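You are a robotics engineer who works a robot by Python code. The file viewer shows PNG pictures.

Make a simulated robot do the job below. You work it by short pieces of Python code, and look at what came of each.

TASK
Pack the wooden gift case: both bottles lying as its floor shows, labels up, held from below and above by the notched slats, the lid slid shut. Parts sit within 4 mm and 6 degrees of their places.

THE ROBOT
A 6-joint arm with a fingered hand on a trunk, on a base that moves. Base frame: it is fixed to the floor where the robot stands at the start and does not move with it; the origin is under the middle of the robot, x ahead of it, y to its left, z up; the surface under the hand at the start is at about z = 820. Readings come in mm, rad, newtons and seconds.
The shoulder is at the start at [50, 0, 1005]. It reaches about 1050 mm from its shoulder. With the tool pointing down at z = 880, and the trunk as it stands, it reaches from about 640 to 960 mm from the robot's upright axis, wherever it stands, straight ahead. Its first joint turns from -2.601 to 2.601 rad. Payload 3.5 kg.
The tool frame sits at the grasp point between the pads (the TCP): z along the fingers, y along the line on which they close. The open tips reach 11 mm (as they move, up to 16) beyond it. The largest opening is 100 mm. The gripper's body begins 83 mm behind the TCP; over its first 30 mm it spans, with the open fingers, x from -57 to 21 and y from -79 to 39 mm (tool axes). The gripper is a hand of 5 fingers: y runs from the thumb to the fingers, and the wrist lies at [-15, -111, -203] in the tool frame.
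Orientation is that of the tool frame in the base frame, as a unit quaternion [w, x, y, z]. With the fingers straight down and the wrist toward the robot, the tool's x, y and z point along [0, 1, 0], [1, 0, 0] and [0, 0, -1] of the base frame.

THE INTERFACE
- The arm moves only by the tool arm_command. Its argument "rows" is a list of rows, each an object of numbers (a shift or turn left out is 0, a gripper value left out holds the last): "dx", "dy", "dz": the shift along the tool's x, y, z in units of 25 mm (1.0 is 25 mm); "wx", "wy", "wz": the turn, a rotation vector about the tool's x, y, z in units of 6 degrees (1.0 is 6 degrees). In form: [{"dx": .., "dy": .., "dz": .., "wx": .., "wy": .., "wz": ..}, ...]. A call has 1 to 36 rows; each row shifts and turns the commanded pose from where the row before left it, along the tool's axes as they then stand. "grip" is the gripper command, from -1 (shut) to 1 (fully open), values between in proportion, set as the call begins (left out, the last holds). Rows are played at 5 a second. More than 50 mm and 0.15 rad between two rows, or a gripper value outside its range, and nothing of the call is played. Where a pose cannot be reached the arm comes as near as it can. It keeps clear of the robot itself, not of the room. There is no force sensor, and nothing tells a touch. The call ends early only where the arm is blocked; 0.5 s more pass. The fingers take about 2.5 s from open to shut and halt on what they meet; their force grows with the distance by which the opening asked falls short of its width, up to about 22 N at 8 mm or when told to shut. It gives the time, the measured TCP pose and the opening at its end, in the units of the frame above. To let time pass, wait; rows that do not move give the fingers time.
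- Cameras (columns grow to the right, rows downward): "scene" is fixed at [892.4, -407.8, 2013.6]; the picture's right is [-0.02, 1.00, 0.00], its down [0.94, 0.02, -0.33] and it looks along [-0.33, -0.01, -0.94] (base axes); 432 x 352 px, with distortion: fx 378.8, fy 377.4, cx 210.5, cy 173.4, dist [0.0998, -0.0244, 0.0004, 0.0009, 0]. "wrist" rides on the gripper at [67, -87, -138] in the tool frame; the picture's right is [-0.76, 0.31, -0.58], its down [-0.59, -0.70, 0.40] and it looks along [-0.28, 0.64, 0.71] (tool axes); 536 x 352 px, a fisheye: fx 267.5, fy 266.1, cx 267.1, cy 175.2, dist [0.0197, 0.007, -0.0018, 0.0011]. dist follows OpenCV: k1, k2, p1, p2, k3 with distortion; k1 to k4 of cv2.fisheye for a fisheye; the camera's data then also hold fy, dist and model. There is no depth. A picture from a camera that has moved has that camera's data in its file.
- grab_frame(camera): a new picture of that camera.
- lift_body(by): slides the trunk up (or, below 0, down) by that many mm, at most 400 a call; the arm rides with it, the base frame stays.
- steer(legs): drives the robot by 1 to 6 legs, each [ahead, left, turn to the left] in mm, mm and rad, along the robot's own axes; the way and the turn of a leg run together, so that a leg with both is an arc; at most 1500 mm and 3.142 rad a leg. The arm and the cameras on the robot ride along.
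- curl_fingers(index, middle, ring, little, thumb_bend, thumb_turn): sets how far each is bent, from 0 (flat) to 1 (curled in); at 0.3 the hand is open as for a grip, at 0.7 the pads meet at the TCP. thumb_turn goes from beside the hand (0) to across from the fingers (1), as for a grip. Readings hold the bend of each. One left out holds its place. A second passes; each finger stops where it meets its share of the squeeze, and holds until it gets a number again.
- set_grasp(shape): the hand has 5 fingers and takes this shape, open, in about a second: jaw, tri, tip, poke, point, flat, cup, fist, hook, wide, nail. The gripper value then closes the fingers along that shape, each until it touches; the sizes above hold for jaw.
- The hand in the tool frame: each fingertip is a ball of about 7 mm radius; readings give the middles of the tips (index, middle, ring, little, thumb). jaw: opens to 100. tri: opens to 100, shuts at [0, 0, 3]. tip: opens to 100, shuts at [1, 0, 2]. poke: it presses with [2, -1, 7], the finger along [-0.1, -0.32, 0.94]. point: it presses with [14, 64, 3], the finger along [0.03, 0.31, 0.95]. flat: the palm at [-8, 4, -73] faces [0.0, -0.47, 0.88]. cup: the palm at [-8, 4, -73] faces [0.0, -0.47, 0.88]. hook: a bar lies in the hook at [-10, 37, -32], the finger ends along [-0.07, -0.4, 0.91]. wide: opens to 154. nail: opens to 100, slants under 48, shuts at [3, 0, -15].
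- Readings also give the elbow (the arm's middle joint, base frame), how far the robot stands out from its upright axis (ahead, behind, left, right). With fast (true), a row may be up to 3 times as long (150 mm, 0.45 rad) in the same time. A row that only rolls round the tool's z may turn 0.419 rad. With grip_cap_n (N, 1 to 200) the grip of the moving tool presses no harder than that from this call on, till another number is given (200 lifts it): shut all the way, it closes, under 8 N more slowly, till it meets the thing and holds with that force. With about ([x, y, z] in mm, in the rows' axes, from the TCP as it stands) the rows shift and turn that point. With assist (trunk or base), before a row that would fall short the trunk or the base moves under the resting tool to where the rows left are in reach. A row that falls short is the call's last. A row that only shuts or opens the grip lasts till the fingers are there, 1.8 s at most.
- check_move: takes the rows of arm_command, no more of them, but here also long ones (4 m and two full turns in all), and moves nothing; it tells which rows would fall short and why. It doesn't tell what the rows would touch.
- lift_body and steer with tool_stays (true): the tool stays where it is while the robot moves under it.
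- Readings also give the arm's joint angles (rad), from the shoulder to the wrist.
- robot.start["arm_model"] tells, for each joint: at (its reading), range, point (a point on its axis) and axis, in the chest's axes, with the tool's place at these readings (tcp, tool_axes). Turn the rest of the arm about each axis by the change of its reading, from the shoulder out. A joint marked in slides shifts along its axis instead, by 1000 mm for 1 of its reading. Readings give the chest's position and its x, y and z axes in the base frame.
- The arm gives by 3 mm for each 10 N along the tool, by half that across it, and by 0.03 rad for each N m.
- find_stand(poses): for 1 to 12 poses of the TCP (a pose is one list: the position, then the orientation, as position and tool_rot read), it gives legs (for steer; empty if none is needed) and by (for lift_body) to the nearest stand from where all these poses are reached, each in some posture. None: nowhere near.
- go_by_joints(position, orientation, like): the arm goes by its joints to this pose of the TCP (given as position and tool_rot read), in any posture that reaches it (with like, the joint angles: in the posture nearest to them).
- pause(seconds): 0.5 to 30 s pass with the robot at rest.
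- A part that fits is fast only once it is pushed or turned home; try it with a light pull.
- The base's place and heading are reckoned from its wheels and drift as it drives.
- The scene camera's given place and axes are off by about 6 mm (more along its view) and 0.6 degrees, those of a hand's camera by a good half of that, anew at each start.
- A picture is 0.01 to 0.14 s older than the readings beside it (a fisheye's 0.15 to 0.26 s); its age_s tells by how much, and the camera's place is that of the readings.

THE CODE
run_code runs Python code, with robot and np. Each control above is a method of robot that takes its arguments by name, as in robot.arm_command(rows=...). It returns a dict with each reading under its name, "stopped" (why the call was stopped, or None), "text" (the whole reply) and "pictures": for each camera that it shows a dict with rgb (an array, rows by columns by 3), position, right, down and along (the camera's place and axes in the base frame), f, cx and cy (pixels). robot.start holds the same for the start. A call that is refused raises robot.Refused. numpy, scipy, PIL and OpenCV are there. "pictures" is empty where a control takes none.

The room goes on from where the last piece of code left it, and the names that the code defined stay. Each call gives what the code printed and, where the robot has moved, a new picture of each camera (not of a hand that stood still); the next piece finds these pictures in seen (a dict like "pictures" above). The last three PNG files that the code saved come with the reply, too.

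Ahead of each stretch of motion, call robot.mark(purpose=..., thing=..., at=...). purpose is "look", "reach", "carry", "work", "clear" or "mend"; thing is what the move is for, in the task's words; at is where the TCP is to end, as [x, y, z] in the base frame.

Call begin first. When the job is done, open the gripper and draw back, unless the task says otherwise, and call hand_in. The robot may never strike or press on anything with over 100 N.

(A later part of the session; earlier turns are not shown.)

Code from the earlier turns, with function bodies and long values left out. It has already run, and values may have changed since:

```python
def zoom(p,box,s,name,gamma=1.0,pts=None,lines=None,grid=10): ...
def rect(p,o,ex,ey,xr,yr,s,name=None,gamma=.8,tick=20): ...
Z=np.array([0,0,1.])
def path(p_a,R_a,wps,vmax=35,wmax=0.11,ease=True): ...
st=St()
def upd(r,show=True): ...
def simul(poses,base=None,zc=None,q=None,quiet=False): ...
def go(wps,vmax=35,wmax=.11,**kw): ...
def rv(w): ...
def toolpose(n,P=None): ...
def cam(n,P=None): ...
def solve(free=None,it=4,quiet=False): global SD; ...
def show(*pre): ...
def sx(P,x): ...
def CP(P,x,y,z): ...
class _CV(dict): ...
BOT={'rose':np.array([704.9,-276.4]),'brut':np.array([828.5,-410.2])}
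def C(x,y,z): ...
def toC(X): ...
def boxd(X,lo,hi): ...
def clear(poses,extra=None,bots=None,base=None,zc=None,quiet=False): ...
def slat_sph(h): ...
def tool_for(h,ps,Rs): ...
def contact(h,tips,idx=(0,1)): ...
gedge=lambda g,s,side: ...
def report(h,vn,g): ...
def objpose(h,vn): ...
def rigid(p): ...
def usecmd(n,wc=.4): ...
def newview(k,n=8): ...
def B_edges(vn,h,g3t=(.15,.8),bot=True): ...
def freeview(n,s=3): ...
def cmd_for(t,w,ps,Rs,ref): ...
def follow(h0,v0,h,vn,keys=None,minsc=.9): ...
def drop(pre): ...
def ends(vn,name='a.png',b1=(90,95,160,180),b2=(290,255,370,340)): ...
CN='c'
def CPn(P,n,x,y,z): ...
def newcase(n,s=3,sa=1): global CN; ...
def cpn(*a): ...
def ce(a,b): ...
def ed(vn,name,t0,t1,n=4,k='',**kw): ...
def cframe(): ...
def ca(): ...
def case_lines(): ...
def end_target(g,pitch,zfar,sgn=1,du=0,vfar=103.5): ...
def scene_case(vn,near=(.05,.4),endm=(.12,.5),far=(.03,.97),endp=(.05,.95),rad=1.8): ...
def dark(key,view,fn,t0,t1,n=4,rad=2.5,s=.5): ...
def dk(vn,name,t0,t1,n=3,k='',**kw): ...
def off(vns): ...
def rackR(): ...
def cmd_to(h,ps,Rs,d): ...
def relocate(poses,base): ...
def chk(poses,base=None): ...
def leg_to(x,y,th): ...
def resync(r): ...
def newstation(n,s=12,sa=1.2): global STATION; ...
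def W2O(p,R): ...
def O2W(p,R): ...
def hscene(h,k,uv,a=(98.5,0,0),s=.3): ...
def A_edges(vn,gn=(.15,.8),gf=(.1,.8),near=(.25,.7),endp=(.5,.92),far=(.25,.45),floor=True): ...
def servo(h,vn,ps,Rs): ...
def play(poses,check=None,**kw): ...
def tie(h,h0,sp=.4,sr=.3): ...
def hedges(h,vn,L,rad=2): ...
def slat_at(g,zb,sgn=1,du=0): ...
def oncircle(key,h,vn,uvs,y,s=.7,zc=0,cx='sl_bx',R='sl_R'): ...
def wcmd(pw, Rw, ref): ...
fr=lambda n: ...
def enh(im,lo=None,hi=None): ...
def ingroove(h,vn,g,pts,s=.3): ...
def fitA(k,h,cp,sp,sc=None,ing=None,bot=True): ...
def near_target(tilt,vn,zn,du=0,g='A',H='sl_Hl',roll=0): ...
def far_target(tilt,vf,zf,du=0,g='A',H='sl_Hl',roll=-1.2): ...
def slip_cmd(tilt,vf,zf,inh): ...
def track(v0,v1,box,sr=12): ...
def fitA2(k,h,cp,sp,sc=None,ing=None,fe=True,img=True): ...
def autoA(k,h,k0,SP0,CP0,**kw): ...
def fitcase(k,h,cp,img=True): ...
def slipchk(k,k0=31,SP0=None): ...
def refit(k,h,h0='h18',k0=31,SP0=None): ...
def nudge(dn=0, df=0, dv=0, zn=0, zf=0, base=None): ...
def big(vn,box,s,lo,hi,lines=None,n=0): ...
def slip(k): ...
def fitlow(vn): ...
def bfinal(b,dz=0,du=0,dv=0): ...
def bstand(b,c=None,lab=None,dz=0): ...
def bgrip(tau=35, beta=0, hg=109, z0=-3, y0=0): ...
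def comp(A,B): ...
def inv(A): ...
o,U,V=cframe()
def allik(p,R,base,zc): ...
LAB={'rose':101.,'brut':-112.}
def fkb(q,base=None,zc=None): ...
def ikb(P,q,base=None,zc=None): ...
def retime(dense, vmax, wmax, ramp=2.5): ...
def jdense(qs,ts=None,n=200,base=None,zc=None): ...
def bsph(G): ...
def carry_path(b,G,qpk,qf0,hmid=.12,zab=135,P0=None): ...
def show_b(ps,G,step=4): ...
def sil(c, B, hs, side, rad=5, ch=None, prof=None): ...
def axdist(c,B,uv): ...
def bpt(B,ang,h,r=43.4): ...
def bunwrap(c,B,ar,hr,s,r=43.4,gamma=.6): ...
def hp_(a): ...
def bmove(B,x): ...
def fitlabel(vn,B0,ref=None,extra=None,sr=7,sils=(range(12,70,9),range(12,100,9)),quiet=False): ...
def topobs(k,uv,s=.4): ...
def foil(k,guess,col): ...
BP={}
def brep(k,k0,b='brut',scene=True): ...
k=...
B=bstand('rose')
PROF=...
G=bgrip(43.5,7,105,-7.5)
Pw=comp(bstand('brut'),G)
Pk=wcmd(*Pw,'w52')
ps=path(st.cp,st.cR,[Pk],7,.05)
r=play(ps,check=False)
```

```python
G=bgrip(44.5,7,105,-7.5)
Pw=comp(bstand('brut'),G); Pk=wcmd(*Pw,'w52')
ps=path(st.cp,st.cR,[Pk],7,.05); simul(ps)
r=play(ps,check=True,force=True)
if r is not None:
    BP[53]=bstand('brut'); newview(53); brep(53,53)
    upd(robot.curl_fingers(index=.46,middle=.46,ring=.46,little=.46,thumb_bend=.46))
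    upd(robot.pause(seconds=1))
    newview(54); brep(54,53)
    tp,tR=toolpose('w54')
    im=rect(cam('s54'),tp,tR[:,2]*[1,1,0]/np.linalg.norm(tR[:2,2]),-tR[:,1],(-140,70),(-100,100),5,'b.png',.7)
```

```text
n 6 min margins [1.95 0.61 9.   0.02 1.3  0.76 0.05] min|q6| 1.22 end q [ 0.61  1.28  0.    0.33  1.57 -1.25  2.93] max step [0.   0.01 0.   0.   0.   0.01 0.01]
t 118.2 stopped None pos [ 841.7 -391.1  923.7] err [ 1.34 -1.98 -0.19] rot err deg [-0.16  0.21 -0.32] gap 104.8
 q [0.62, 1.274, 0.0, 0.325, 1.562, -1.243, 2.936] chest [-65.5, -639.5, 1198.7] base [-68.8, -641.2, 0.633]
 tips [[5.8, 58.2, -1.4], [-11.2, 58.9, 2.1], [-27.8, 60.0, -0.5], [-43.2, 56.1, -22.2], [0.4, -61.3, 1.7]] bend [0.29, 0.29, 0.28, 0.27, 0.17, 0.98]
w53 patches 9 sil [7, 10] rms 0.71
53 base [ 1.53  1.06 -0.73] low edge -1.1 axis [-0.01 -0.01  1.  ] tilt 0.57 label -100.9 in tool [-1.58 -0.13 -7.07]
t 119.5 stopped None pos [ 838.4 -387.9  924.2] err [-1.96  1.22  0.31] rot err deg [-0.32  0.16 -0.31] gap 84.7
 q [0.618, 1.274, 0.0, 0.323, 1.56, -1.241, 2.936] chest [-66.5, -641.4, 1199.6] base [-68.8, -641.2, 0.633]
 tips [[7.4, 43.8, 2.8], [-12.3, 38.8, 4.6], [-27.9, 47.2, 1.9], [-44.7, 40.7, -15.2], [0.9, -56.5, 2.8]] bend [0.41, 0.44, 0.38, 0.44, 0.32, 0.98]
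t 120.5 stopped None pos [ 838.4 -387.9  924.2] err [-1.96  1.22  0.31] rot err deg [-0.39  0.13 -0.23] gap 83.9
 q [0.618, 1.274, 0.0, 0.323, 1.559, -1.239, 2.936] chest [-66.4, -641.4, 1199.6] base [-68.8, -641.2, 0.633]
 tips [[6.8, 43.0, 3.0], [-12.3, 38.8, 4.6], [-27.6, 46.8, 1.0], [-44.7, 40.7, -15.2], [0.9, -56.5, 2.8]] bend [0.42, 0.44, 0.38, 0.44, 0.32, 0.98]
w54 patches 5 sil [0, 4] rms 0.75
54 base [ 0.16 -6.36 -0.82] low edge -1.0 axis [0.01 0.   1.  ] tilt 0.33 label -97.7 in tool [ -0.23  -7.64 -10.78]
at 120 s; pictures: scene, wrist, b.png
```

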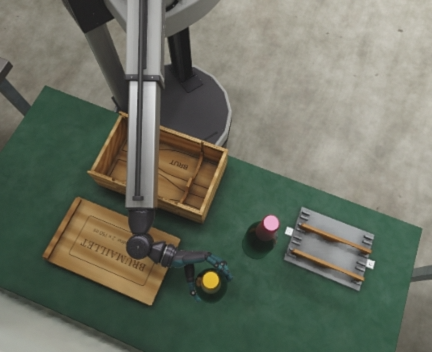

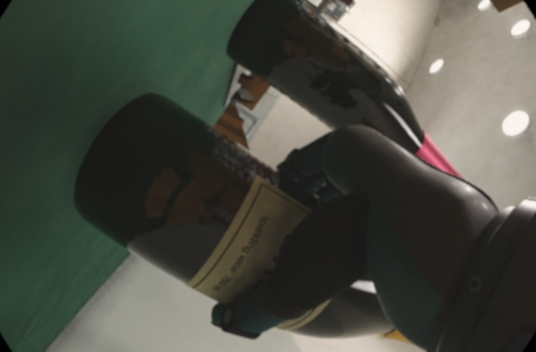

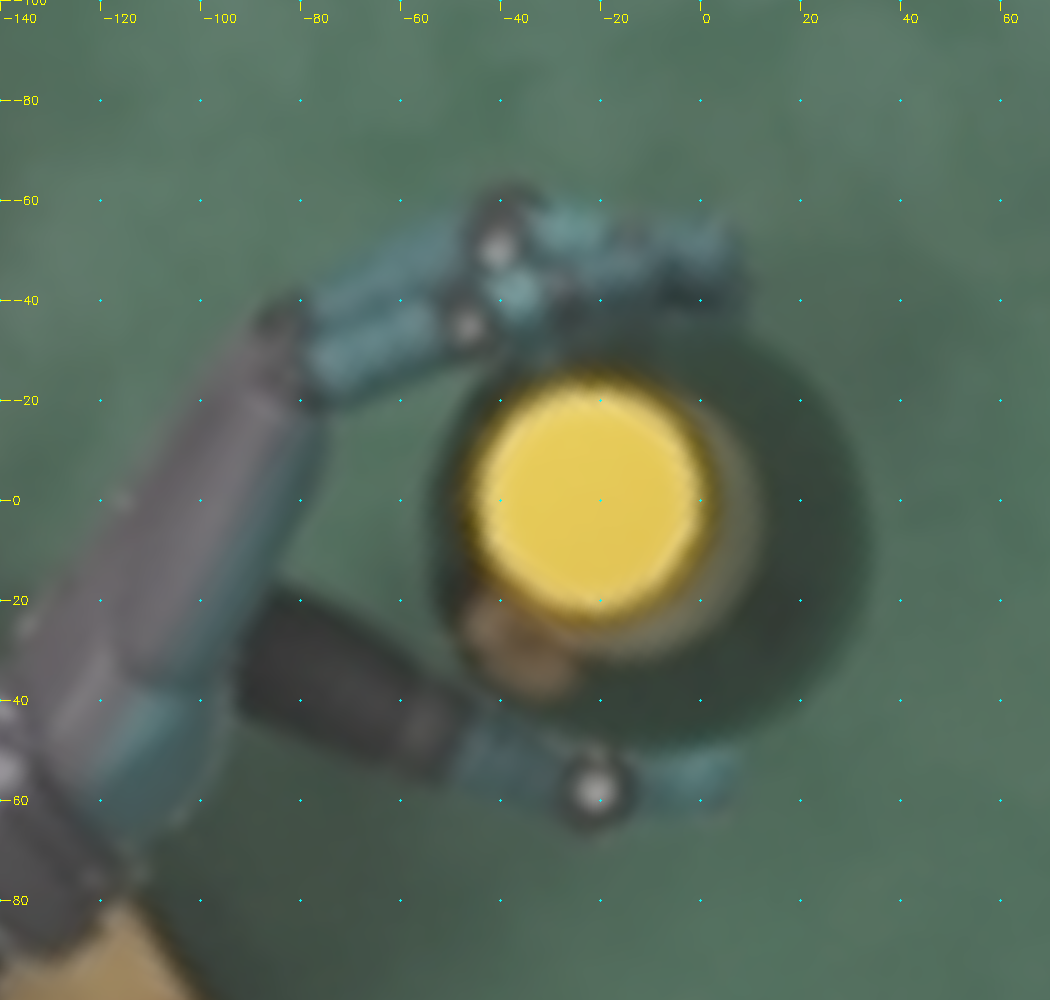

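```python
robot.mark(purpose='carry',thing='brut bottle',at=[float(x) for x in W2O(*comp(bfinal('brut'),G))[0]])
r=play(path(st.cp,st.cR,[(st.cp+9*Z,st.cR)],3,.05),check=False,force=True)
newview(55); brep(55,54)
tp,tR=toolpose('w55')
im=rect(cam('s55'),tp,tR[:,2]*[1,1,0]/np.linalg.norm(tR[:2,2]),-tR[:,1],(-140,70),(-100,100),5,'b.png',.7)
def brings(B,hs=(1,75,141,233,324)):
    a=np.linspace(0,2*np.pi,25); return [B[0]+np.c_[np.interp(h,*PROF.T)*np.cos(a),np.interp(h,*PROF.T)*np.sin(a),0*a+h]@B[1].T for h in hs]
zoom(cam('w55'),(30,60,420,352),3,'a.png',0.55,lines=brings(BP[55],(1,75)),grid=50)
```

```text
t 121.8 stopped None pos [ 841.1 -389.7  929.2] err [ 0.74 -0.58 -3.69] rot err deg [-0.18  0.03 -0.24] gap 83.9
 q [0.62, 1.281, 0.0, 0.323, 1.56, -1.241, 2.941] chest [-65.1, -639.7, 1199.9] base [-68.8, -641.2, 0.633]
 tips [[9.3, 43.2, 3.3], [-9.6, 39.0, 3.5], [-28.2, 39.9, 0.2], [-42.0, 40.2, -15.6], [5.4, -56.0, 3.3]] bend [0.42, 0.45, 0.44, 0.44, 0.32, 0.96]
w55 patches 8 sil [7, 7] rms 0.56
55 base [ 3.46 -4.36  2.77] low edge 1.8 axis [ 0.01 -0.02  1.  ] tilt 1.39 label -101.0 in tool [ 2.32 -8.44 -7.17]
at 122 s; pictures: scene, wrist, b.png, a.png
```

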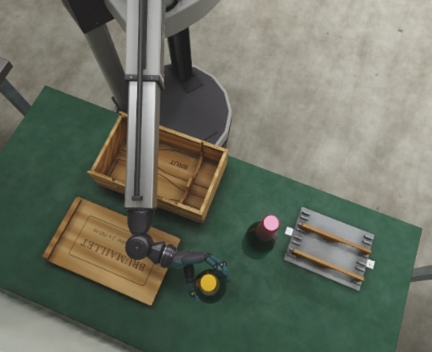

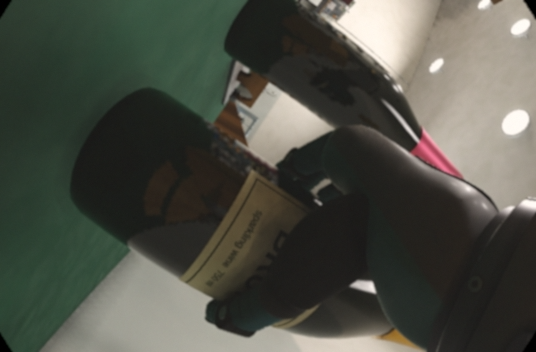

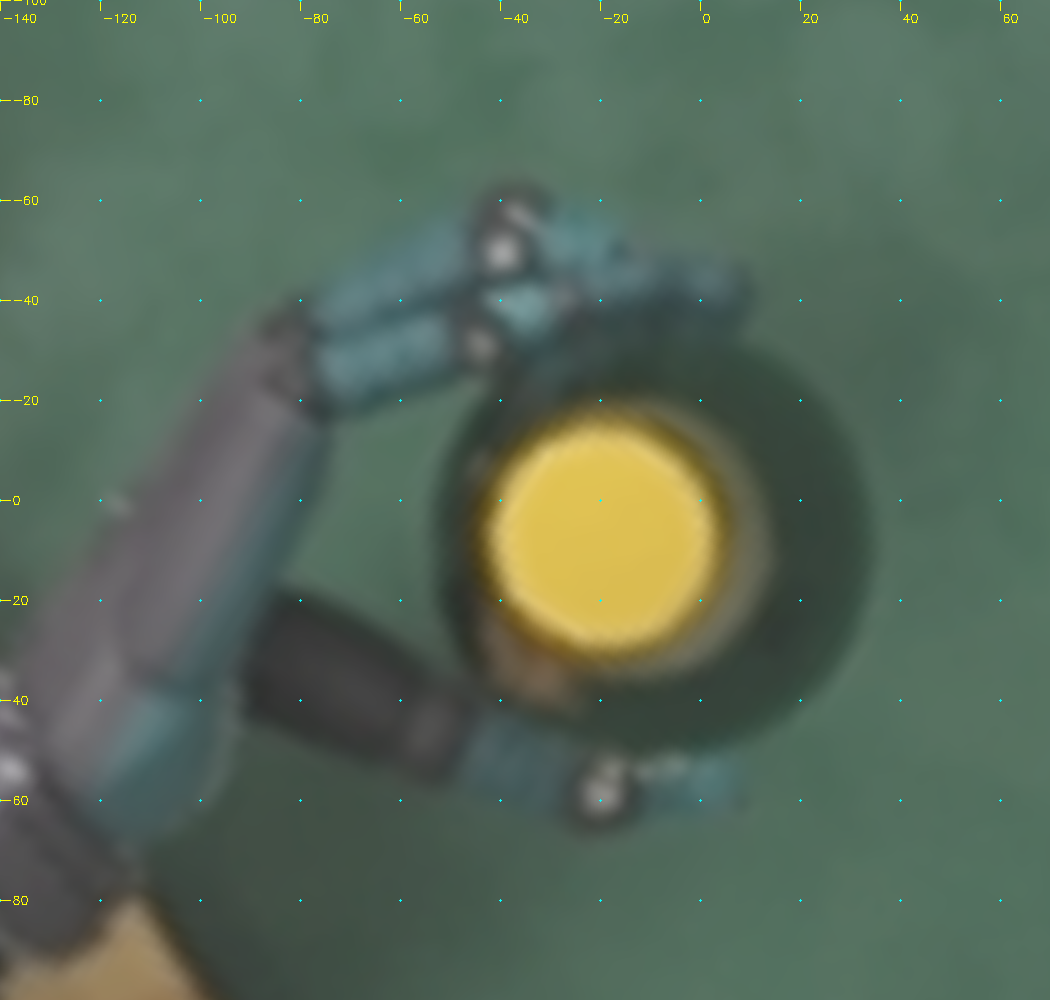

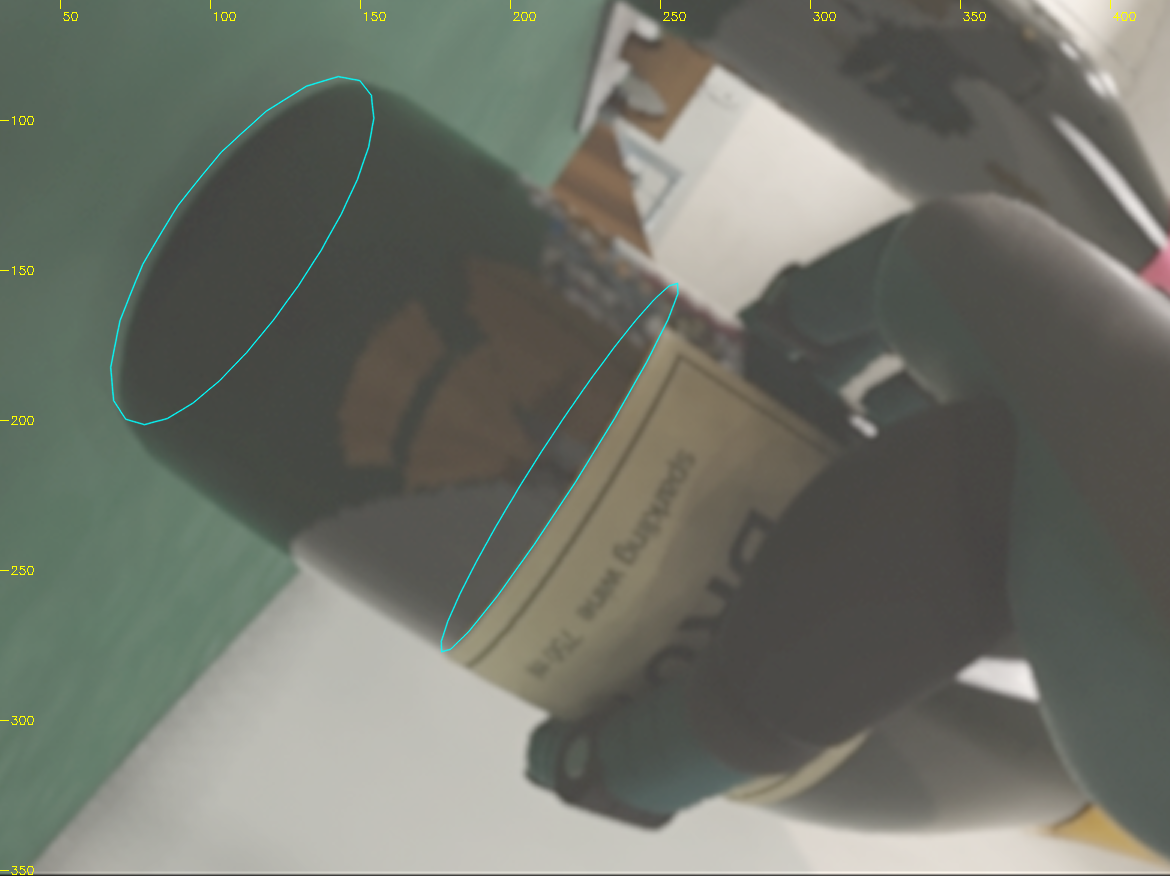

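```python
upd(robot.curl_fingers(index=.51,middle=.52,ring=.51,little=.5))
r=play(path(st.cp,st.cR,[(st.cp+11*Z,st.cR)],4,.05),check=False,force=True)
newview(56); brep(56,55)
Bt=comp(inv(toolpose('w56')),BP[56]); print(Bt[0],Bt[1])
```

```text
t 122.7 stopped None pos [ 841.2 -389.9  929.7] err [ 0.84 -0.78 -3.19] rot err deg [-0.27  0.   -0.31] gap 81.9
 q [0.62, 1.281, 0.0, 0.323, 1.559, -1.241, 2.939] chest [-65.2, -639.8, 1200.0] base [-68.8, -641.2, 0.633]
 tips [[6.5, 39.2, 3.3], [-11.0, 36.4, 5.2], [-27.9, 36.6, 1.1], [-43.1, 37.1, -13.2], [6.2, -58.0, 2.7]] bend [0.45, 0.46, 0.47, 0.48, 0.31, 0.95]
t 123.9 stopped None pos [ 842.2 -391.2  939.9] err [ 1.84 -2.08 -3.99] rot err deg [ 0.11  0.46 -0.19] gap 82.3
 q [0.62, 1.293, 0.0, 0.319, 1.559, -1.244, 2.957] chest [-63.6, -640.6, 1200.2] base [-68.8, -641.2, 0.633]
 tips [[7.0, 39.8, 4.1], [-11.0, 36.4, 5.2], [-27.5, 35.3, 0.9], [-42.9, 34.8, -12.8], [10.4, -57.6, 2.8]] bend [0.44, 0.46, 0.48, 0.5, 0.3, 0.93]
w56 patches 8 sil [6, 7] rms 0.86
56 base [-1.58  0.69 10.98] low edge 6.5 axis [ 0.08 -0.08  0.99] tilt 6.44 label -101.9 in tool [ 5.35 -9.74 -6.51]
[111.07   2.02   5.1 ] [[ 0.15  0.   -0.99]
 [-0.68 -0.72 -0.11]
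 [-0.72  0.69 -0.11]]
at 124 s; pictures: scene, wrist
```

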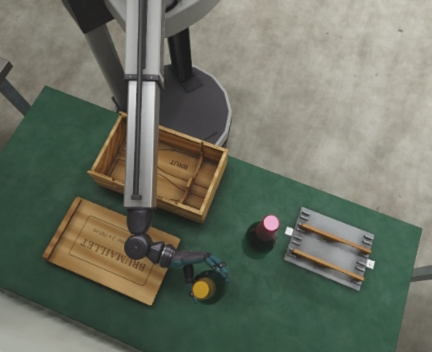

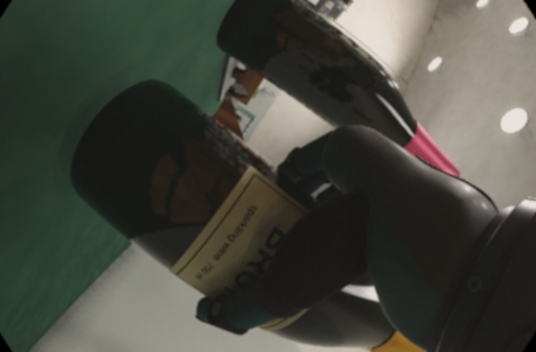

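```python
upd(robot.curl_fingers(ring=.455,little=.45))
newview(57); brep(57,56)
Bt=comp(inv(toolpose('w57')),BP[57]); print(Bt[0],Bt[1])
```

```text
t 124.8 stopped None pos [ 841.5 -390.3  939.6] err [ 1.14 -1.18 -4.29] rot err deg [ 0.16  0.31 -0.19] gap 82.8
 q [0.62, 1.295, 0.0, 0.319, 1.559, -1.244, 2.957] chest [-63.9, -640.6, 1200.3] base [-68.8, -641.2, 0.633]
 tips [[7.0, 39.8, 4.1], [-11.7, 37.0, 5.2], [-28.1, 40.9, 1.7], [-42.7, 40.6, -13.7], [7.4, -57.1, 2.8]] bend [0.44, 0.45, 0.44, 0.45, 0.31, 0.95]
w57 patches 9 sil [7, 10] rms 0.72
57 base [ 3.74 -2.35  3.08] low edge 1.2 axis [ 0.02 -0.04  1.  ] tilt 2.67 label -102.7 in tool [12.26 -8.89 -5.39]
[118.26  -3.88   8.29] [[ 0.13 -0.05 -0.99]
 [-0.67 -0.74 -0.05]
 [-0.73  0.67 -0.13]]
at 125 s; pictures: scene, wrist
```

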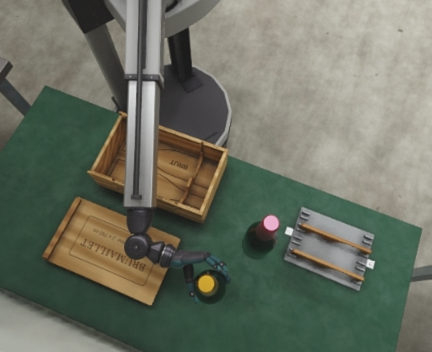

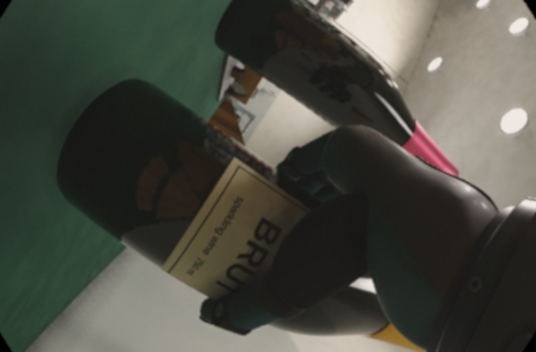

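```python
robot.mark(purpose='mend',thing='brut bottle',at=[float(x) for x in st.cp-19*Z])
r=play([(st.cp-2*Z,st.cR),(st.cp-4.5*Z,st.cR)],check=False,force=True)
upd(robot.curl_fingers(thumb_bend=.26),False)
r=play(path(st.cp,st.cR,[(st.cp-14.5*Z,st.cR)],6,.05),check=False,force=True)
upd(robot.curl_fingers(index=.55,middle=.55,thumb_bend=.5))
upd(robot.pause(seconds=.6),False)
BP[58]=bstand('brut',BP[57][0][:2]); newview(58); brep(58,58)
robot.mark(purpose='carry',thing='brut bottle',at=[float(x) for x in W2O(*comp(bfinal('brut'),G))[0]])
r=play(path(st.cp,st.cR,[(st.cp+15*Z,st.cR)],4,.05),check=False,force=True)
BP[59]=(BP[58][0]+7*Z,BP[58][1]); newview(59); brep(59,59)
Bt=comp(inv(toolpose('w59')),BP[59]); print(Bt[0],Bt[1])
```

```text
t 125.7 stopped None pos [ 840.7 -389.3  937.9] err [ 0.34 -0.18 -1.49] rot err deg [-0.13  0.39 -0.25] gap 82.7
 q [0.62, 1.292, 0.0, 0.319, 1.559, -1.241, 2.953] chest [-65.2, -640.1, 1198.9] base [-68.8, -641.2, 0.633]
 tips [[6.6, 41.0, 3.1], [-11.7, 37.0, 5.2], [-28.6, 39.2, 1.7], [-42.7, 40.6, -13.7], [4.9, -56.6, 2.4]] bend [0.44, 0.45, 0.44, 0.45, 0.31, 0.96]
t 128.5 stopped None pos [ 838.7 -390.2  926. ] err [-1.66 -1.08  1.11] rot err deg [-0.18  0.03 -0.24] gap 85.9
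 q [0.618, 1.276, 0.0, 0.323, 1.56, -1.241, 2.934] chest [-66.7, -640.6, 1200.5] base [-68.8, -641.2, 0.633]
 tips [[6.6, 41.0, 3.1], [-12.0, 37.6, 5.2], [-25.8, 39.3, -0.2], [-43.5, 38.1, -13.8], [9.0, -59.2, 2.8]] bend [0.44, 0.44, 0.45, 0.46, 0.3, 0.93]
t 129.4 stopped None pos [ 838.9 -390.3  926. ] err [-1.46 -1.18  1.11] rot err deg [-0.25 -0.24 -0.04] gap 81.9
 q [0.618, 1.278, 0.0, 0.323, 1.559, -1.241, 2.929] chest [-66.7, -640.7, 1200.5] base [-68.8, -641.2, 0.633]
 tips [[7.7, 40.4, 3.6], [-11.4, 36.9, 5.9], [-25.9, 38.7, 1.7], [-40.9, 38.2, -14.2], [10.2, -57.3, 2.7]] bend [0.44, 0.45, 0.45, 0.46, 0.32, 0.93]
w58 patches 5 sil [7, 7] rms 0.8
58 base [ 6.13 -6.39 -1.04] low edge -1.2 axis [-0. -0.  1.] tilt 0.25 label -101.6 in tool [ 0.89 -9.65 -6.25]
t 131.6 stopped None pos [ 842.4 -391.   935.5] err [ 2.04 -1.88 -4.39] rot err deg [ 0.11  0.21 -0.08] gap 82.6
 q [0.621, 1.288, 0.0, 0.323, 1.562, -1.246, 2.948] chest [-64.0, -639.8, 1199.3] base [-68.8, -641.2, 0.633]
 tips [[7.9, 40.3, 2.4], [-11.4, 36.9, 5.9], [-28.4, 38.5, 1.3], [-44.7, 38.7, -14.1], [16.5, -56.1, 1.7]] bend [0.43, 0.46, 0.45, 0.46, 0.32, 0.9]
w59 patches 8 sil [7, 10] rms 0.9
59 base [2.96 1.46 5.95] low edge 2.4 axis [ 0.04 -0.08  1.  ] tilt 5.14 label -103.8 in tool [ 5.59 -9.48 -5.33]
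[111.23   0.12   8.73] [[ 0.16 -0.02 -0.99]
 [-0.65 -0.75 -0.09]
 [-0.74  0.66 -0.13]]
at 132 s; pictures: scene, wrist
```

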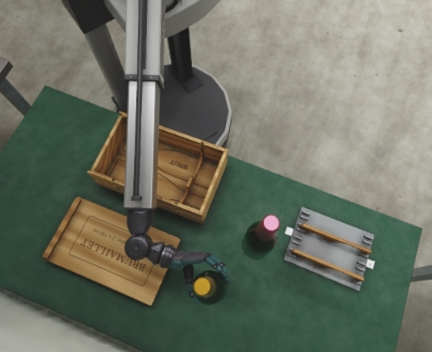

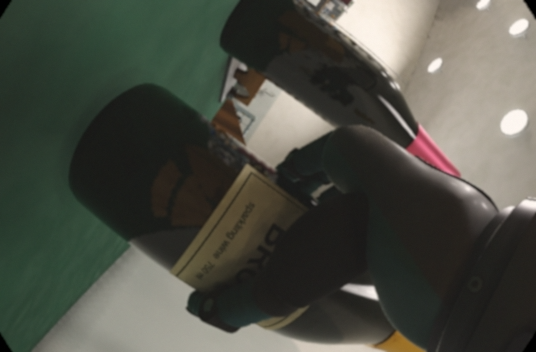

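```python
robot.mark(purpose='mend',thing='brut bottle',at=[float(x) for x in st.cp-15*Z])
r=play(path(st.cp,st.cR,[(st.cp-15*Z,st.cR)],4.5,.05),check=False,force=True)
upd(robot.curl_fingers(index=.42,middle=.43,ring=.43,little=.43,thumb_bend=.22,thumb_turn=1))
upd(robot.curl_fingers(index=.55,middle=.55,ring=.465,little=.465,thumb_bend=.5,thumb_turn=1))
upd(robot.pause(seconds=.6),False)
BP[60]=BP[58]; newview(60); brep(60,60)
robot.mark(purpose='carry',thing='brut bottle',at=[float(x) for x in W2O(*comp(bfinal('brut'),G))[0]])
r=play(path(st.cp,st.cR,[(st.cp+17*Z,st.cR)],4,.05),check=False,force=True)
BP[61]=(BP[60][0]+9*Z,BP[60][1]); newview(61); brep(61,61)
Bt=comp(inv(toolpose('w61')),BP[61]); print(Bt[0],Bt[1])
```

```text
t 133.3 stopped None pos [ 839.5 -388.1  927. ] err [-0.86  1.02  2.11] rot err deg [0.08 0.04 0.01] gap 82.6
 q [0.618, 1.276, 0.0, 0.323, 1.564, -1.244, 2.934] chest [-66.8, -639.5, 1201.3] base [-68.8, -641.2, 0.633]
 tips [[6.7, 42.2, 3.3], [-11.9, 37.6, 5.9], [-27.0, 39.2, 1.7], [-42.2, 40.0, -15.9], [7.6, -56.2, 3.2]] bend [0.43, 0.44, 0.44, 0.45, 0.32, 0.94]
t 134.6 stopped None pos [ 838.6 -388.9  925. ] err [-1.76  0.22  0.11] rot err deg [ 0.05  0.11 -0.17] gap 86.5
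 q [0.62, 1.274, 0.0, 0.325, 1.566, -1.246, 2.932] chest [-66.6, -639.7, 1201.2] base [-68.8, -641.2, 0.633]
 tips [[7.5, 41.5, 4.2], [-11.9, 37.6, 5.9], [-27.7, 38.1, 0.6], [-42.3, 40.3, -15.4], [1.2, -60.3, 2.3]] bend [0.43, 0.45, 0.45, 0.45, 0.24, 0.97]
t 135.5 stopped None pos [ 838.9 -390.5  923.6] err [-1.46 -1.38 -1.29] rot err deg [ 0.45  0.5  -0.03] gap 83.7
 q [0.62, 1.272, 0.0, 0.325, 1.571, -1.25, 2.937] chest [-66.3, -639.7, 1201.2] base [-68.8, -641.2, 0.633]
 tips [[6.2, 38.9, 4.3], [-12.6, 36.2, 5.8], [-26.6, 37.7, -0.4], [-42.5, 37.2, -14.1], [-2.4, -59.5, 2.2]] bend [0.44, 0.46, 0.45, 0.48, 0.23, 0.99]
w60 patches 5 sil [7, 8] rms 0.61
60 base [ 7.89 -7.97  0.47] low edge 0.3 axis [-0. -0.  1.] tilt 0.24 label -101.8 in tool [ -2.17 -11.7   -6.02]
t 138.5 stopped None pos [ 841.  -389.1  939.7] err [ 0.64  0.02 -2.19] rot err deg [ 0.08  0.03 -0.15] gap 83.7
 q [0.62, 1.293, 0.0, 0.319, 1.562, -1.246, 2.951] chest [-64.0, -639.3, 1198.5] base [-68.8, -641.2, 0.633]
 tips [[6.5, 38.9, 3.7], [-10.4, 35.7, 6.0], [-28.0, 37.6, 0.3], [-41.4, 36.0, -14.4], [0.4, -58.5, 2.1]] bend [0.44, 0.47, 0.46, 0.5, 0.22, 0.98]
w61 patches 8 sil [7, 8] rms 0.66
61 base [ 8.89 -7.54 15.06] low edge 14.7 axis [-0.01 -0.    1.  ] tilt 0.46 label -102.4 in tool [ -0.07 -12.12  -5.48]
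[106.07 -11.96   8.1 ] [[ 0.09 -0.08 -0.99]
 [-0.68 -0.74 -0.  ]
 [-0.73  0.67 -0.13]]
at 139 s; pictures: scene, wrist
```

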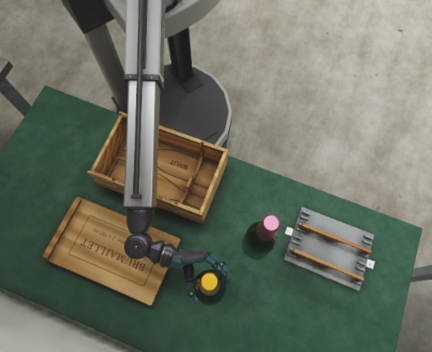

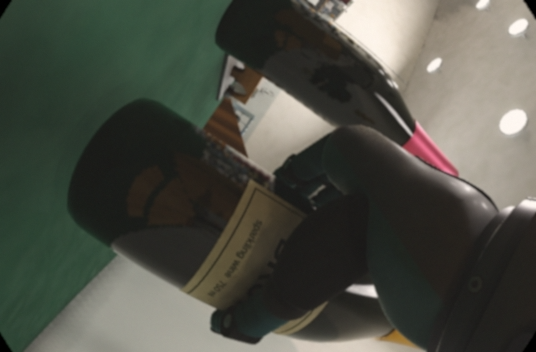

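```python
G=inv(Bt)
q0=ikb((st.cp,st.cR),st.r['joint angles']); Pa=W2O(*comp(bfinal('brut',dz=125),G)); qa=ikb(Pa,[.5,1.6,0,.05,.14,-1.6,.48]); print(q0,qa, ikb(W2O(*comp(bfinal('brut'),G)),qa))
def show_b(ps,G,step=4):
    for i,p in list(enumerate(ps))[::step]+[(len(ps)-1,ps[-1])]:
        B=comp(O2W(*p),inv(G)); print(i,toC(B[0]).round(0),toC(B[0]+322*B[1][:,2]).round(0),'tilt',np.degrees(np.arccos(B[1][2,2])).round(0),'g in tool',(-p[1][2]).round(2))
def mk(dq_mid,dq_q,dq_3=np.zeros(7)):
    q1=q0+(qa-q0)*.02; q1[1]=q0[1]+.03
    return jdense([q0,q1,q0+(qa-q0)*.25+dq_q,(q0+qa)/2+dq_mid,q0+(qa-q0)*.75+dq_3,qa],[0,.05,.27,.52,.76,1])
d=mk(np.array([.06,.12,0,0,0,0,0]),np.array([.05,.09,0,0,0,0,0]),np.array([.03,.07,0,0,0,0,0])); ps2=retime(d,25,.1); simul(ps2); clear([O2W(*p) for p in ps2[3:]],bsph(G),bots={'rose':BOT['rose']}); show_b(ps2,G)
```

```text
[ 0.61  1.3   0.    0.32  1.56 -1.25  2.95] [ 0.54  1.6   0.    0.05  0.13 -1.64  0.51] [ 0.53  1.36  0.    0.06  0.13 -1.41  0.48]
n 41 min margins [1.92 0.64 9.   0.04 1.31 0.37 0.05] min|q6| 1.25 end q [ 0.54  1.6   0.    0.05  0.13 -1.64  0.51] max step [0.01 0.02 0.   0.01 0.04 0.01 0.07]
{'arm/case': (59.9, 0, 2), 'held/case': (21.0, 36, 0), 'held/table': (41.0, 0, 0)}
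0 [276. 291.  20.] [275. 285. 342.] tilt 1.0 g in tool [0.99 0.01 0.11]
4 [264. 311.  78.] [278. 219. 386.] tilt 17.0 g in tool [0.96 0.27 0.01]
8 [239. 322. 129.] [265. 133. 389.] tilt 36.0 g in tool [ 0.82  0.57 -0.07]
12 [226. 316. 180.] [243.  53. 364.] tilt 55.0 g in tool [ 0.59  0.8  -0.09]
16 [225. 293. 229.] [206. -13. 327.] tilt 72.0 g in tool [ 0.31  0.95 -0.05]
20 [226. 253. 257.] [151. -59. 276.] tilt 87.0 g in tool [0.05 1.   0.07]
24 [231. 198. 258.] [ 84. -87. 225.] tilt 96.0 g in tool [-0.14  0.96  0.23]
28 [233. 133. 247.] [ 14. -97. 189.] tilt 100.0 g in tool [-0.23  0.89  0.4 ]
32 [220.  65. 225.] [-58. -89. 171.] tilt 100.0 g in tool [-0.24  0.79  0.56]
36 [192.  -3. 200.] [-122.  -68.  172.] tilt 95.0 g in tool [-0.18  0.71  0.68]
40 [163. -49. 183.] [-159.  -49.  183.] tilt 90.0 g in tool [-0.09  0.68  0.73]
40 [163. -49. 183.] [-159.  -49.  183.] tilt 90.0 g in tool [-0.09  0.68  0.73]
at 139 s; pictures: none, as the robot has not moved
```

```python
Pa=W2O(*comp(bfinal('brut',dz=135),G)); qa=ikb(Pa,qa)
d=mk(np.array([.06,.10,0,0,0,0,0]),np.array([.05,.08,0,0,0,0,0]),np.array([.03,.05,0,0,0,0,0])); ps2=retime(d,25,.1,3); simul(ps2); clear([O2W(*p) for p in ps2[3:]],bsph(G),bots={'rose':BOT['rose']})
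print(chk(ps2[::2]+ps2[-1:]))
robot.mark(purpose='carry',thing='brut bottle',at=[float(x) for x in W2O(*comp(bfinal('brut'),G))[0]])
r=play(ps2)
newview(62)
B0=comp(toolpose('w62'),Bt)
zoom(cam('w62'),(0,0,536,352),2.4,'a.png',0.6,lines=brings(B0,(1,75))+case_lines(),grid=50)
zoom(cam('s62'),(70,90,250,240),6,'b.png',0.7,lines=brings(B0),grid=20)
```

```text
n 42 min margins [1.92 0.64 9.   0.04 1.31 0.35 0.05] min|q6| 1.25 end q [ 0.54  1.62  0.    0.05  0.13 -1.66  0.51] max step [0.01 0.02 0.   0.01 0.04 0.01 0.07]
{'arm/case': (55.9, 0, 2), 'held/case': (29.7, 36, 0), 'held/table': (35.9, 0, 0)}
every row is in reach
fingertips at the last pose, as now bent (base frame): [[485.0, -506.0, 971.0], [475.0, -521.0, 970.0], [473.0, -539.0, 972.0], [475.0, -556.0, 982.0], [416.0, -490.0, 1039.0]]
t 148.2 stopped None pos [ 458.8 -503.8 1000. ] err [ 0.34  0.43 -0.01] rot err deg [ 0.09  0.01 -0.36] gap 83.9
 q [0.541, 1.614, 0.0, 0.042, 0.133, -1.655, 0.513] chest [-66.2, -640.9, 1198.2] base [-68.8, -641.2, 0.633]
 tips [[5.2, 39.7, 3.5], [-11.1, 36.8, 5.6], [-28.3, 37.8, 0.6], [-42.2, 37.6, -14.1], [-0.9, -58.1, 1.9]] bend [0.43, 0.45, 0.46, 0.47, 0.26, 0.99]
at 148 s; pictures: scene, wrist, a.png, b.png
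```

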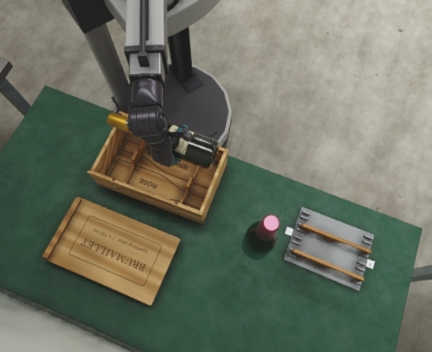

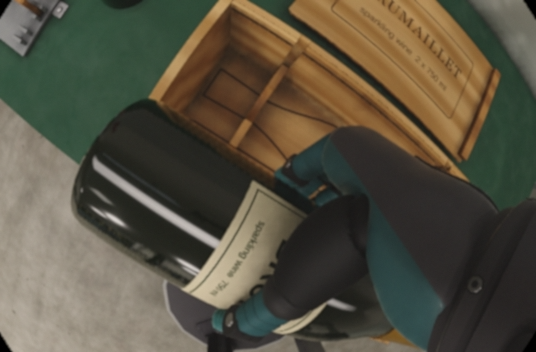

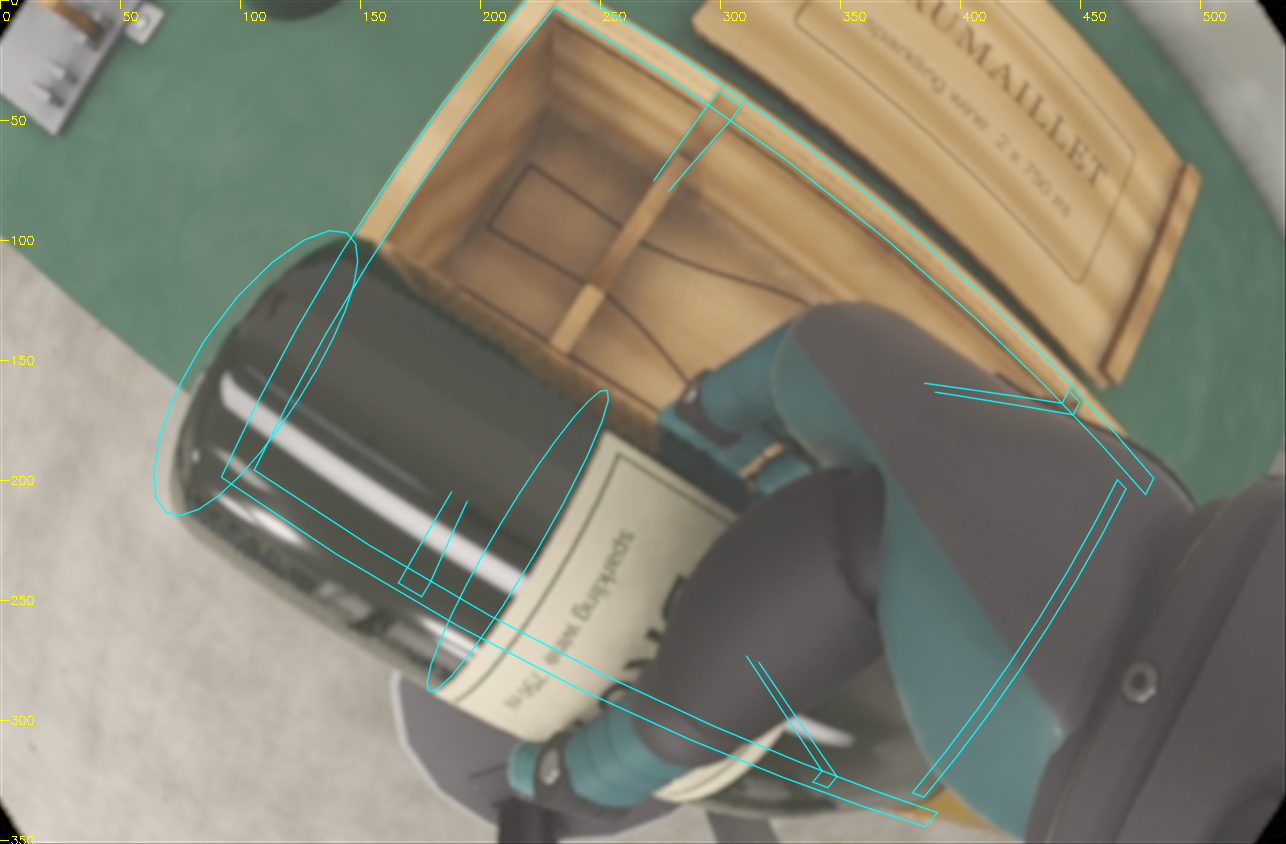

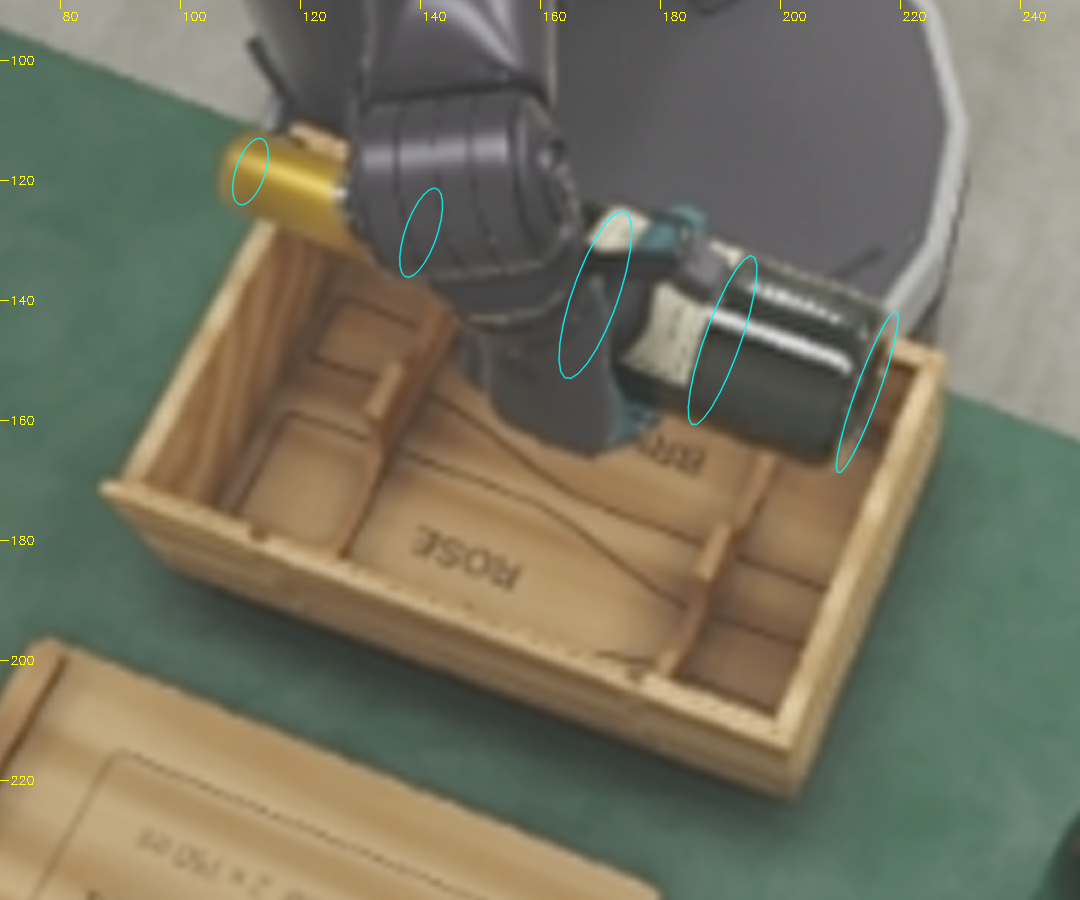

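```python
def fitview(vn,E,D=(),rad=(4,2.5)):
    for rr in rad:
        n=[len(ed(vn,nm,a,b,rad=rr)) for nm,a,b in E]+[len(dark(vn+'d%d'%i,vn,ce(a,b),0,1,3,rad=rr)) for i,(a,b) in enumerate(D)]
        solve(lambda n:n.startswith((vn,CN)),quiet=True,it=2)
    print(n); show(vn,CN)
scene_case('s62',near=None,endm=(.05,.5))
fitview('w62',[('endp',.08,.45),('endpi',.08,.45),('far',.06,.5)],[(('bo+bl','bv-nr+2','F'),('bo+bl','bv+nr-2','F')),(('bo+bl-4','bv+nr','F'),('bo+bl-35','bv+nr','F')),(('bo+bl-4','bv-nr','F'),('bo+bl-35','bv-nr','F'))])
def scene_sil(k,B,spec,rad=2.5):
    c=cam('s%d'%k); S=[sil(c,B,hs,sd,rad=rad) for hs,sd in spec]; print('scene sil',[len(s) for s in S])
    def f(Bx):
        r=[]
        for uv in S:
            if len(uv): h,rr=axdist(c,Bx,uv); r.append((np.abs(rr)-np.interp(h,*PROF.T))/1.0)
        return np.concatenate(r)
    return f
def bcase(B,b):
    T=np.array([U,V,Z]); s=1 if b=='rose' else -1; Bf=bfinal(b)
    print('base',toC(B[0]),'at big slat',toC(B[0]+61*B[1][:,2]),'at small',toC(B[0]+263*B[1][:,2]),'label tilt toward +v',np.degrees(np.arctan2(V@B[1][:,0],B[1][2,0])).round(1),'target base',toC(Bf[0]))
o,U,V=cframe()
B=fitlabel('w62',comp(toolpose('w62'),Bt)); bcase(B,'brut')
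ex=scene_sil(62,B,[(range(285,316,10),1),(range(285,316,10),-1),(range(15,70,12),1),(range(15,70,12),-1)])
B=BP[62]=fitlabel('w62',B,extra=ex); bcase(B,'brut'); print(ex(B).round(1))
Bt2=comp(inv(toolpose('w62')),B); print(Bt2[0]+107*Bt2[1][:,2],Bt2[1])
zoom(cam('w62'),(0,0,536,352),2.4,'a.png',0.6,lines=brings(B,(1,75))+case_lines(),grid=50)
zoom(cam('s62'),(90,90,240,190),8,'b.png',0.7,lines=brings(B,(1,75,318,324)),grid=20)
```

```text
[3, 4, 3, 3, 3, 3]
c4_x=480.29±0.05  c4_y=-579.23±0.04  c4_a=-19.35±0.02  w62tx=-0.88±0.43  w62wx=-0.09±0.11  w62ty=0.49±0.32  w62wy=0.04±0.11  w62tz=-0.08±0.61  w62wz=-0.10±0.11
w62 patches 8 sil [7, 9] rms 0.86
base [161.37 -48.77 191.1 ] at big slat [100.37 -49.58 190.88] at small [-101.61  -52.25  190.14] label tilt toward +v -0.7 target base [162.88 -48.8   57.6 ]
scene sil [1, 4, 2, 5]
w62 patches 8 sil [7, 7] rms 1.0
base [161.29 -48.98 191.12] at big slat [100.29 -49.4  190.94] at small [-101.7   -50.78  190.33] label tilt toward +v -1.2 target base [162.88 -48.8   57.6 ]
[ 0.2  0.3  0.6  0.2  0.2 -4.  -2.8  0.1 -1.1 -0.1  0.2 -0.6]
[ -1.58 -10.54  -4.85] [[ 0.09 -0.09 -0.99]
 [-0.69 -0.72  0.  ]
 [-0.72  0.69 -0.13]]
at 148 s; pictures: a.png, b.png
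```

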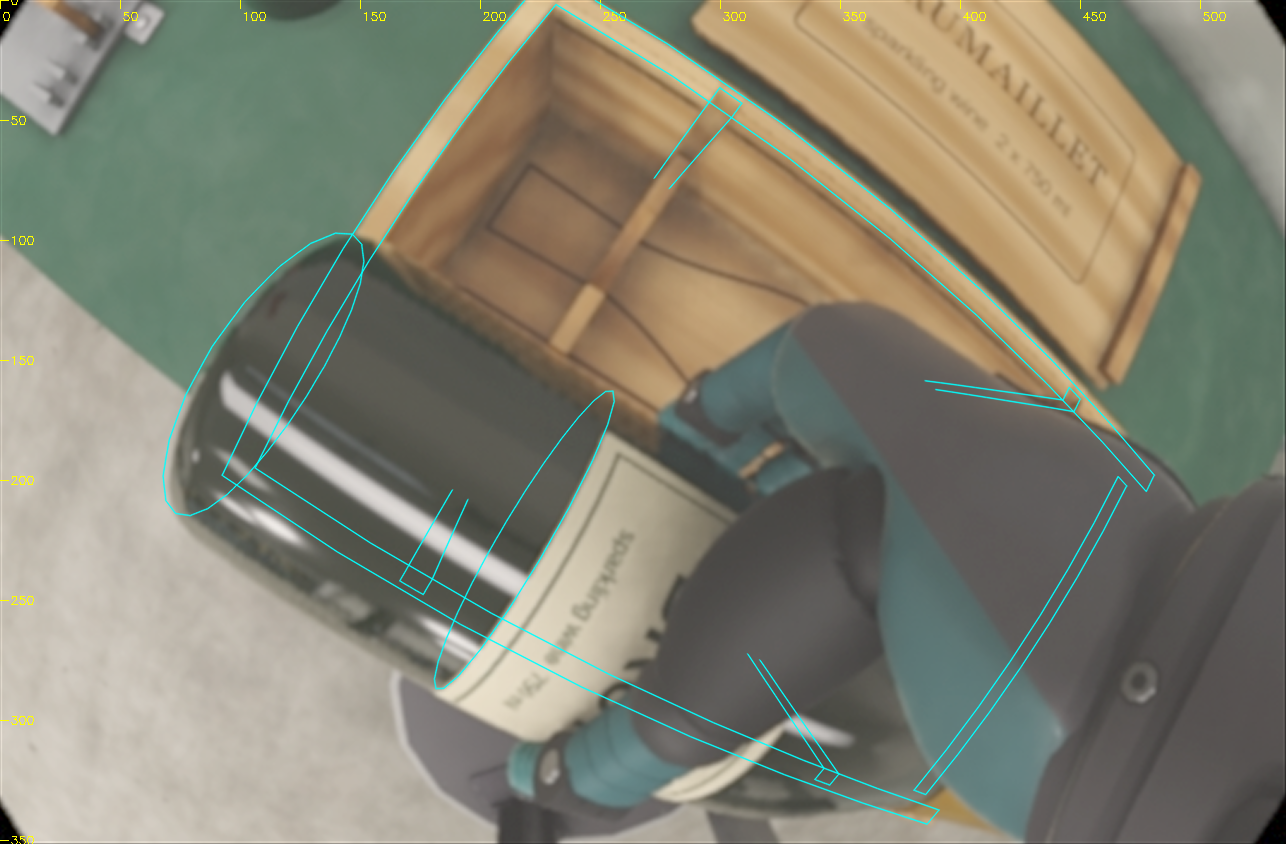

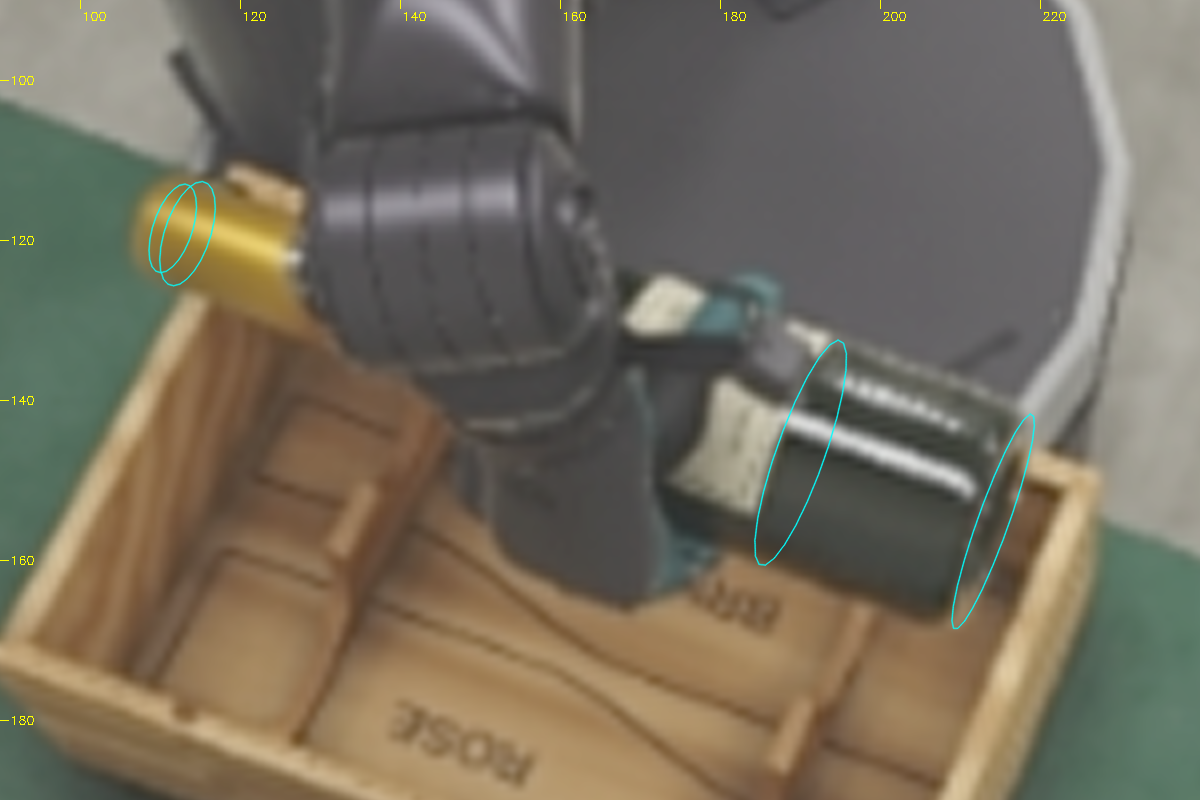

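```python
BL=325.5
def bservo(k,Bt_,B):
    return wcmd(*comp(B,inv(Bt_)),'w%d'%k)
cm=[bservo(62,Bt2,bfinal('brut',dz=z,dv=v)) for z,v in ((115,1),(60,1.5),(14,.7))]
clear([comp(bfinal('brut'),inv(Bt2))],bots={})
r=go(cm,vmax=14,wmax=.03)
newview(63)
scene_case('s63',near=None,endm=(.05,.5))
zoom(cam('w63'),(0,0,536,352),2.4,'a.png',0.6,lines=brings(comp(toolpose('w63'),Bt2),(1,75))+case_lines(),grid=50)
zoom(cam('s63'),(80,100,240,230),7,'b.png',0.7,lines=brings(comp(toolpose('w63'),Bt2),(1,75,318,324)),grid=20)
```

```text
{'hand/case': (52.6, 0, 8), 'hand/table': (67.4, 0, 6)}
t 150.6 stopped None pos [ 460.  -500.7  881.5] err [-0.35  1.95  0.78] rot err deg [ 0.17  0.32 -0.23] gap 83.7
 q [0.538, 1.388, 0.0, 0.059, 0.141, -1.454, 0.48] chest [-66.0, -640.8, 1198.2] base [-68.8, -641.2, 0.633]
 tips [[5.2, 39.7, 3.5], [-11.1, 36.8, 5.6], [-26.7, 39.2, 0.0], [-42.6, 39.5, -14.0], [-3.6, -57.7, 2.8]] bend [0.43, 0.45, 0.44, 0.45, 0.26, 1.0]
at 151 s; pictures: scene, wrist, a.png, b.png
```

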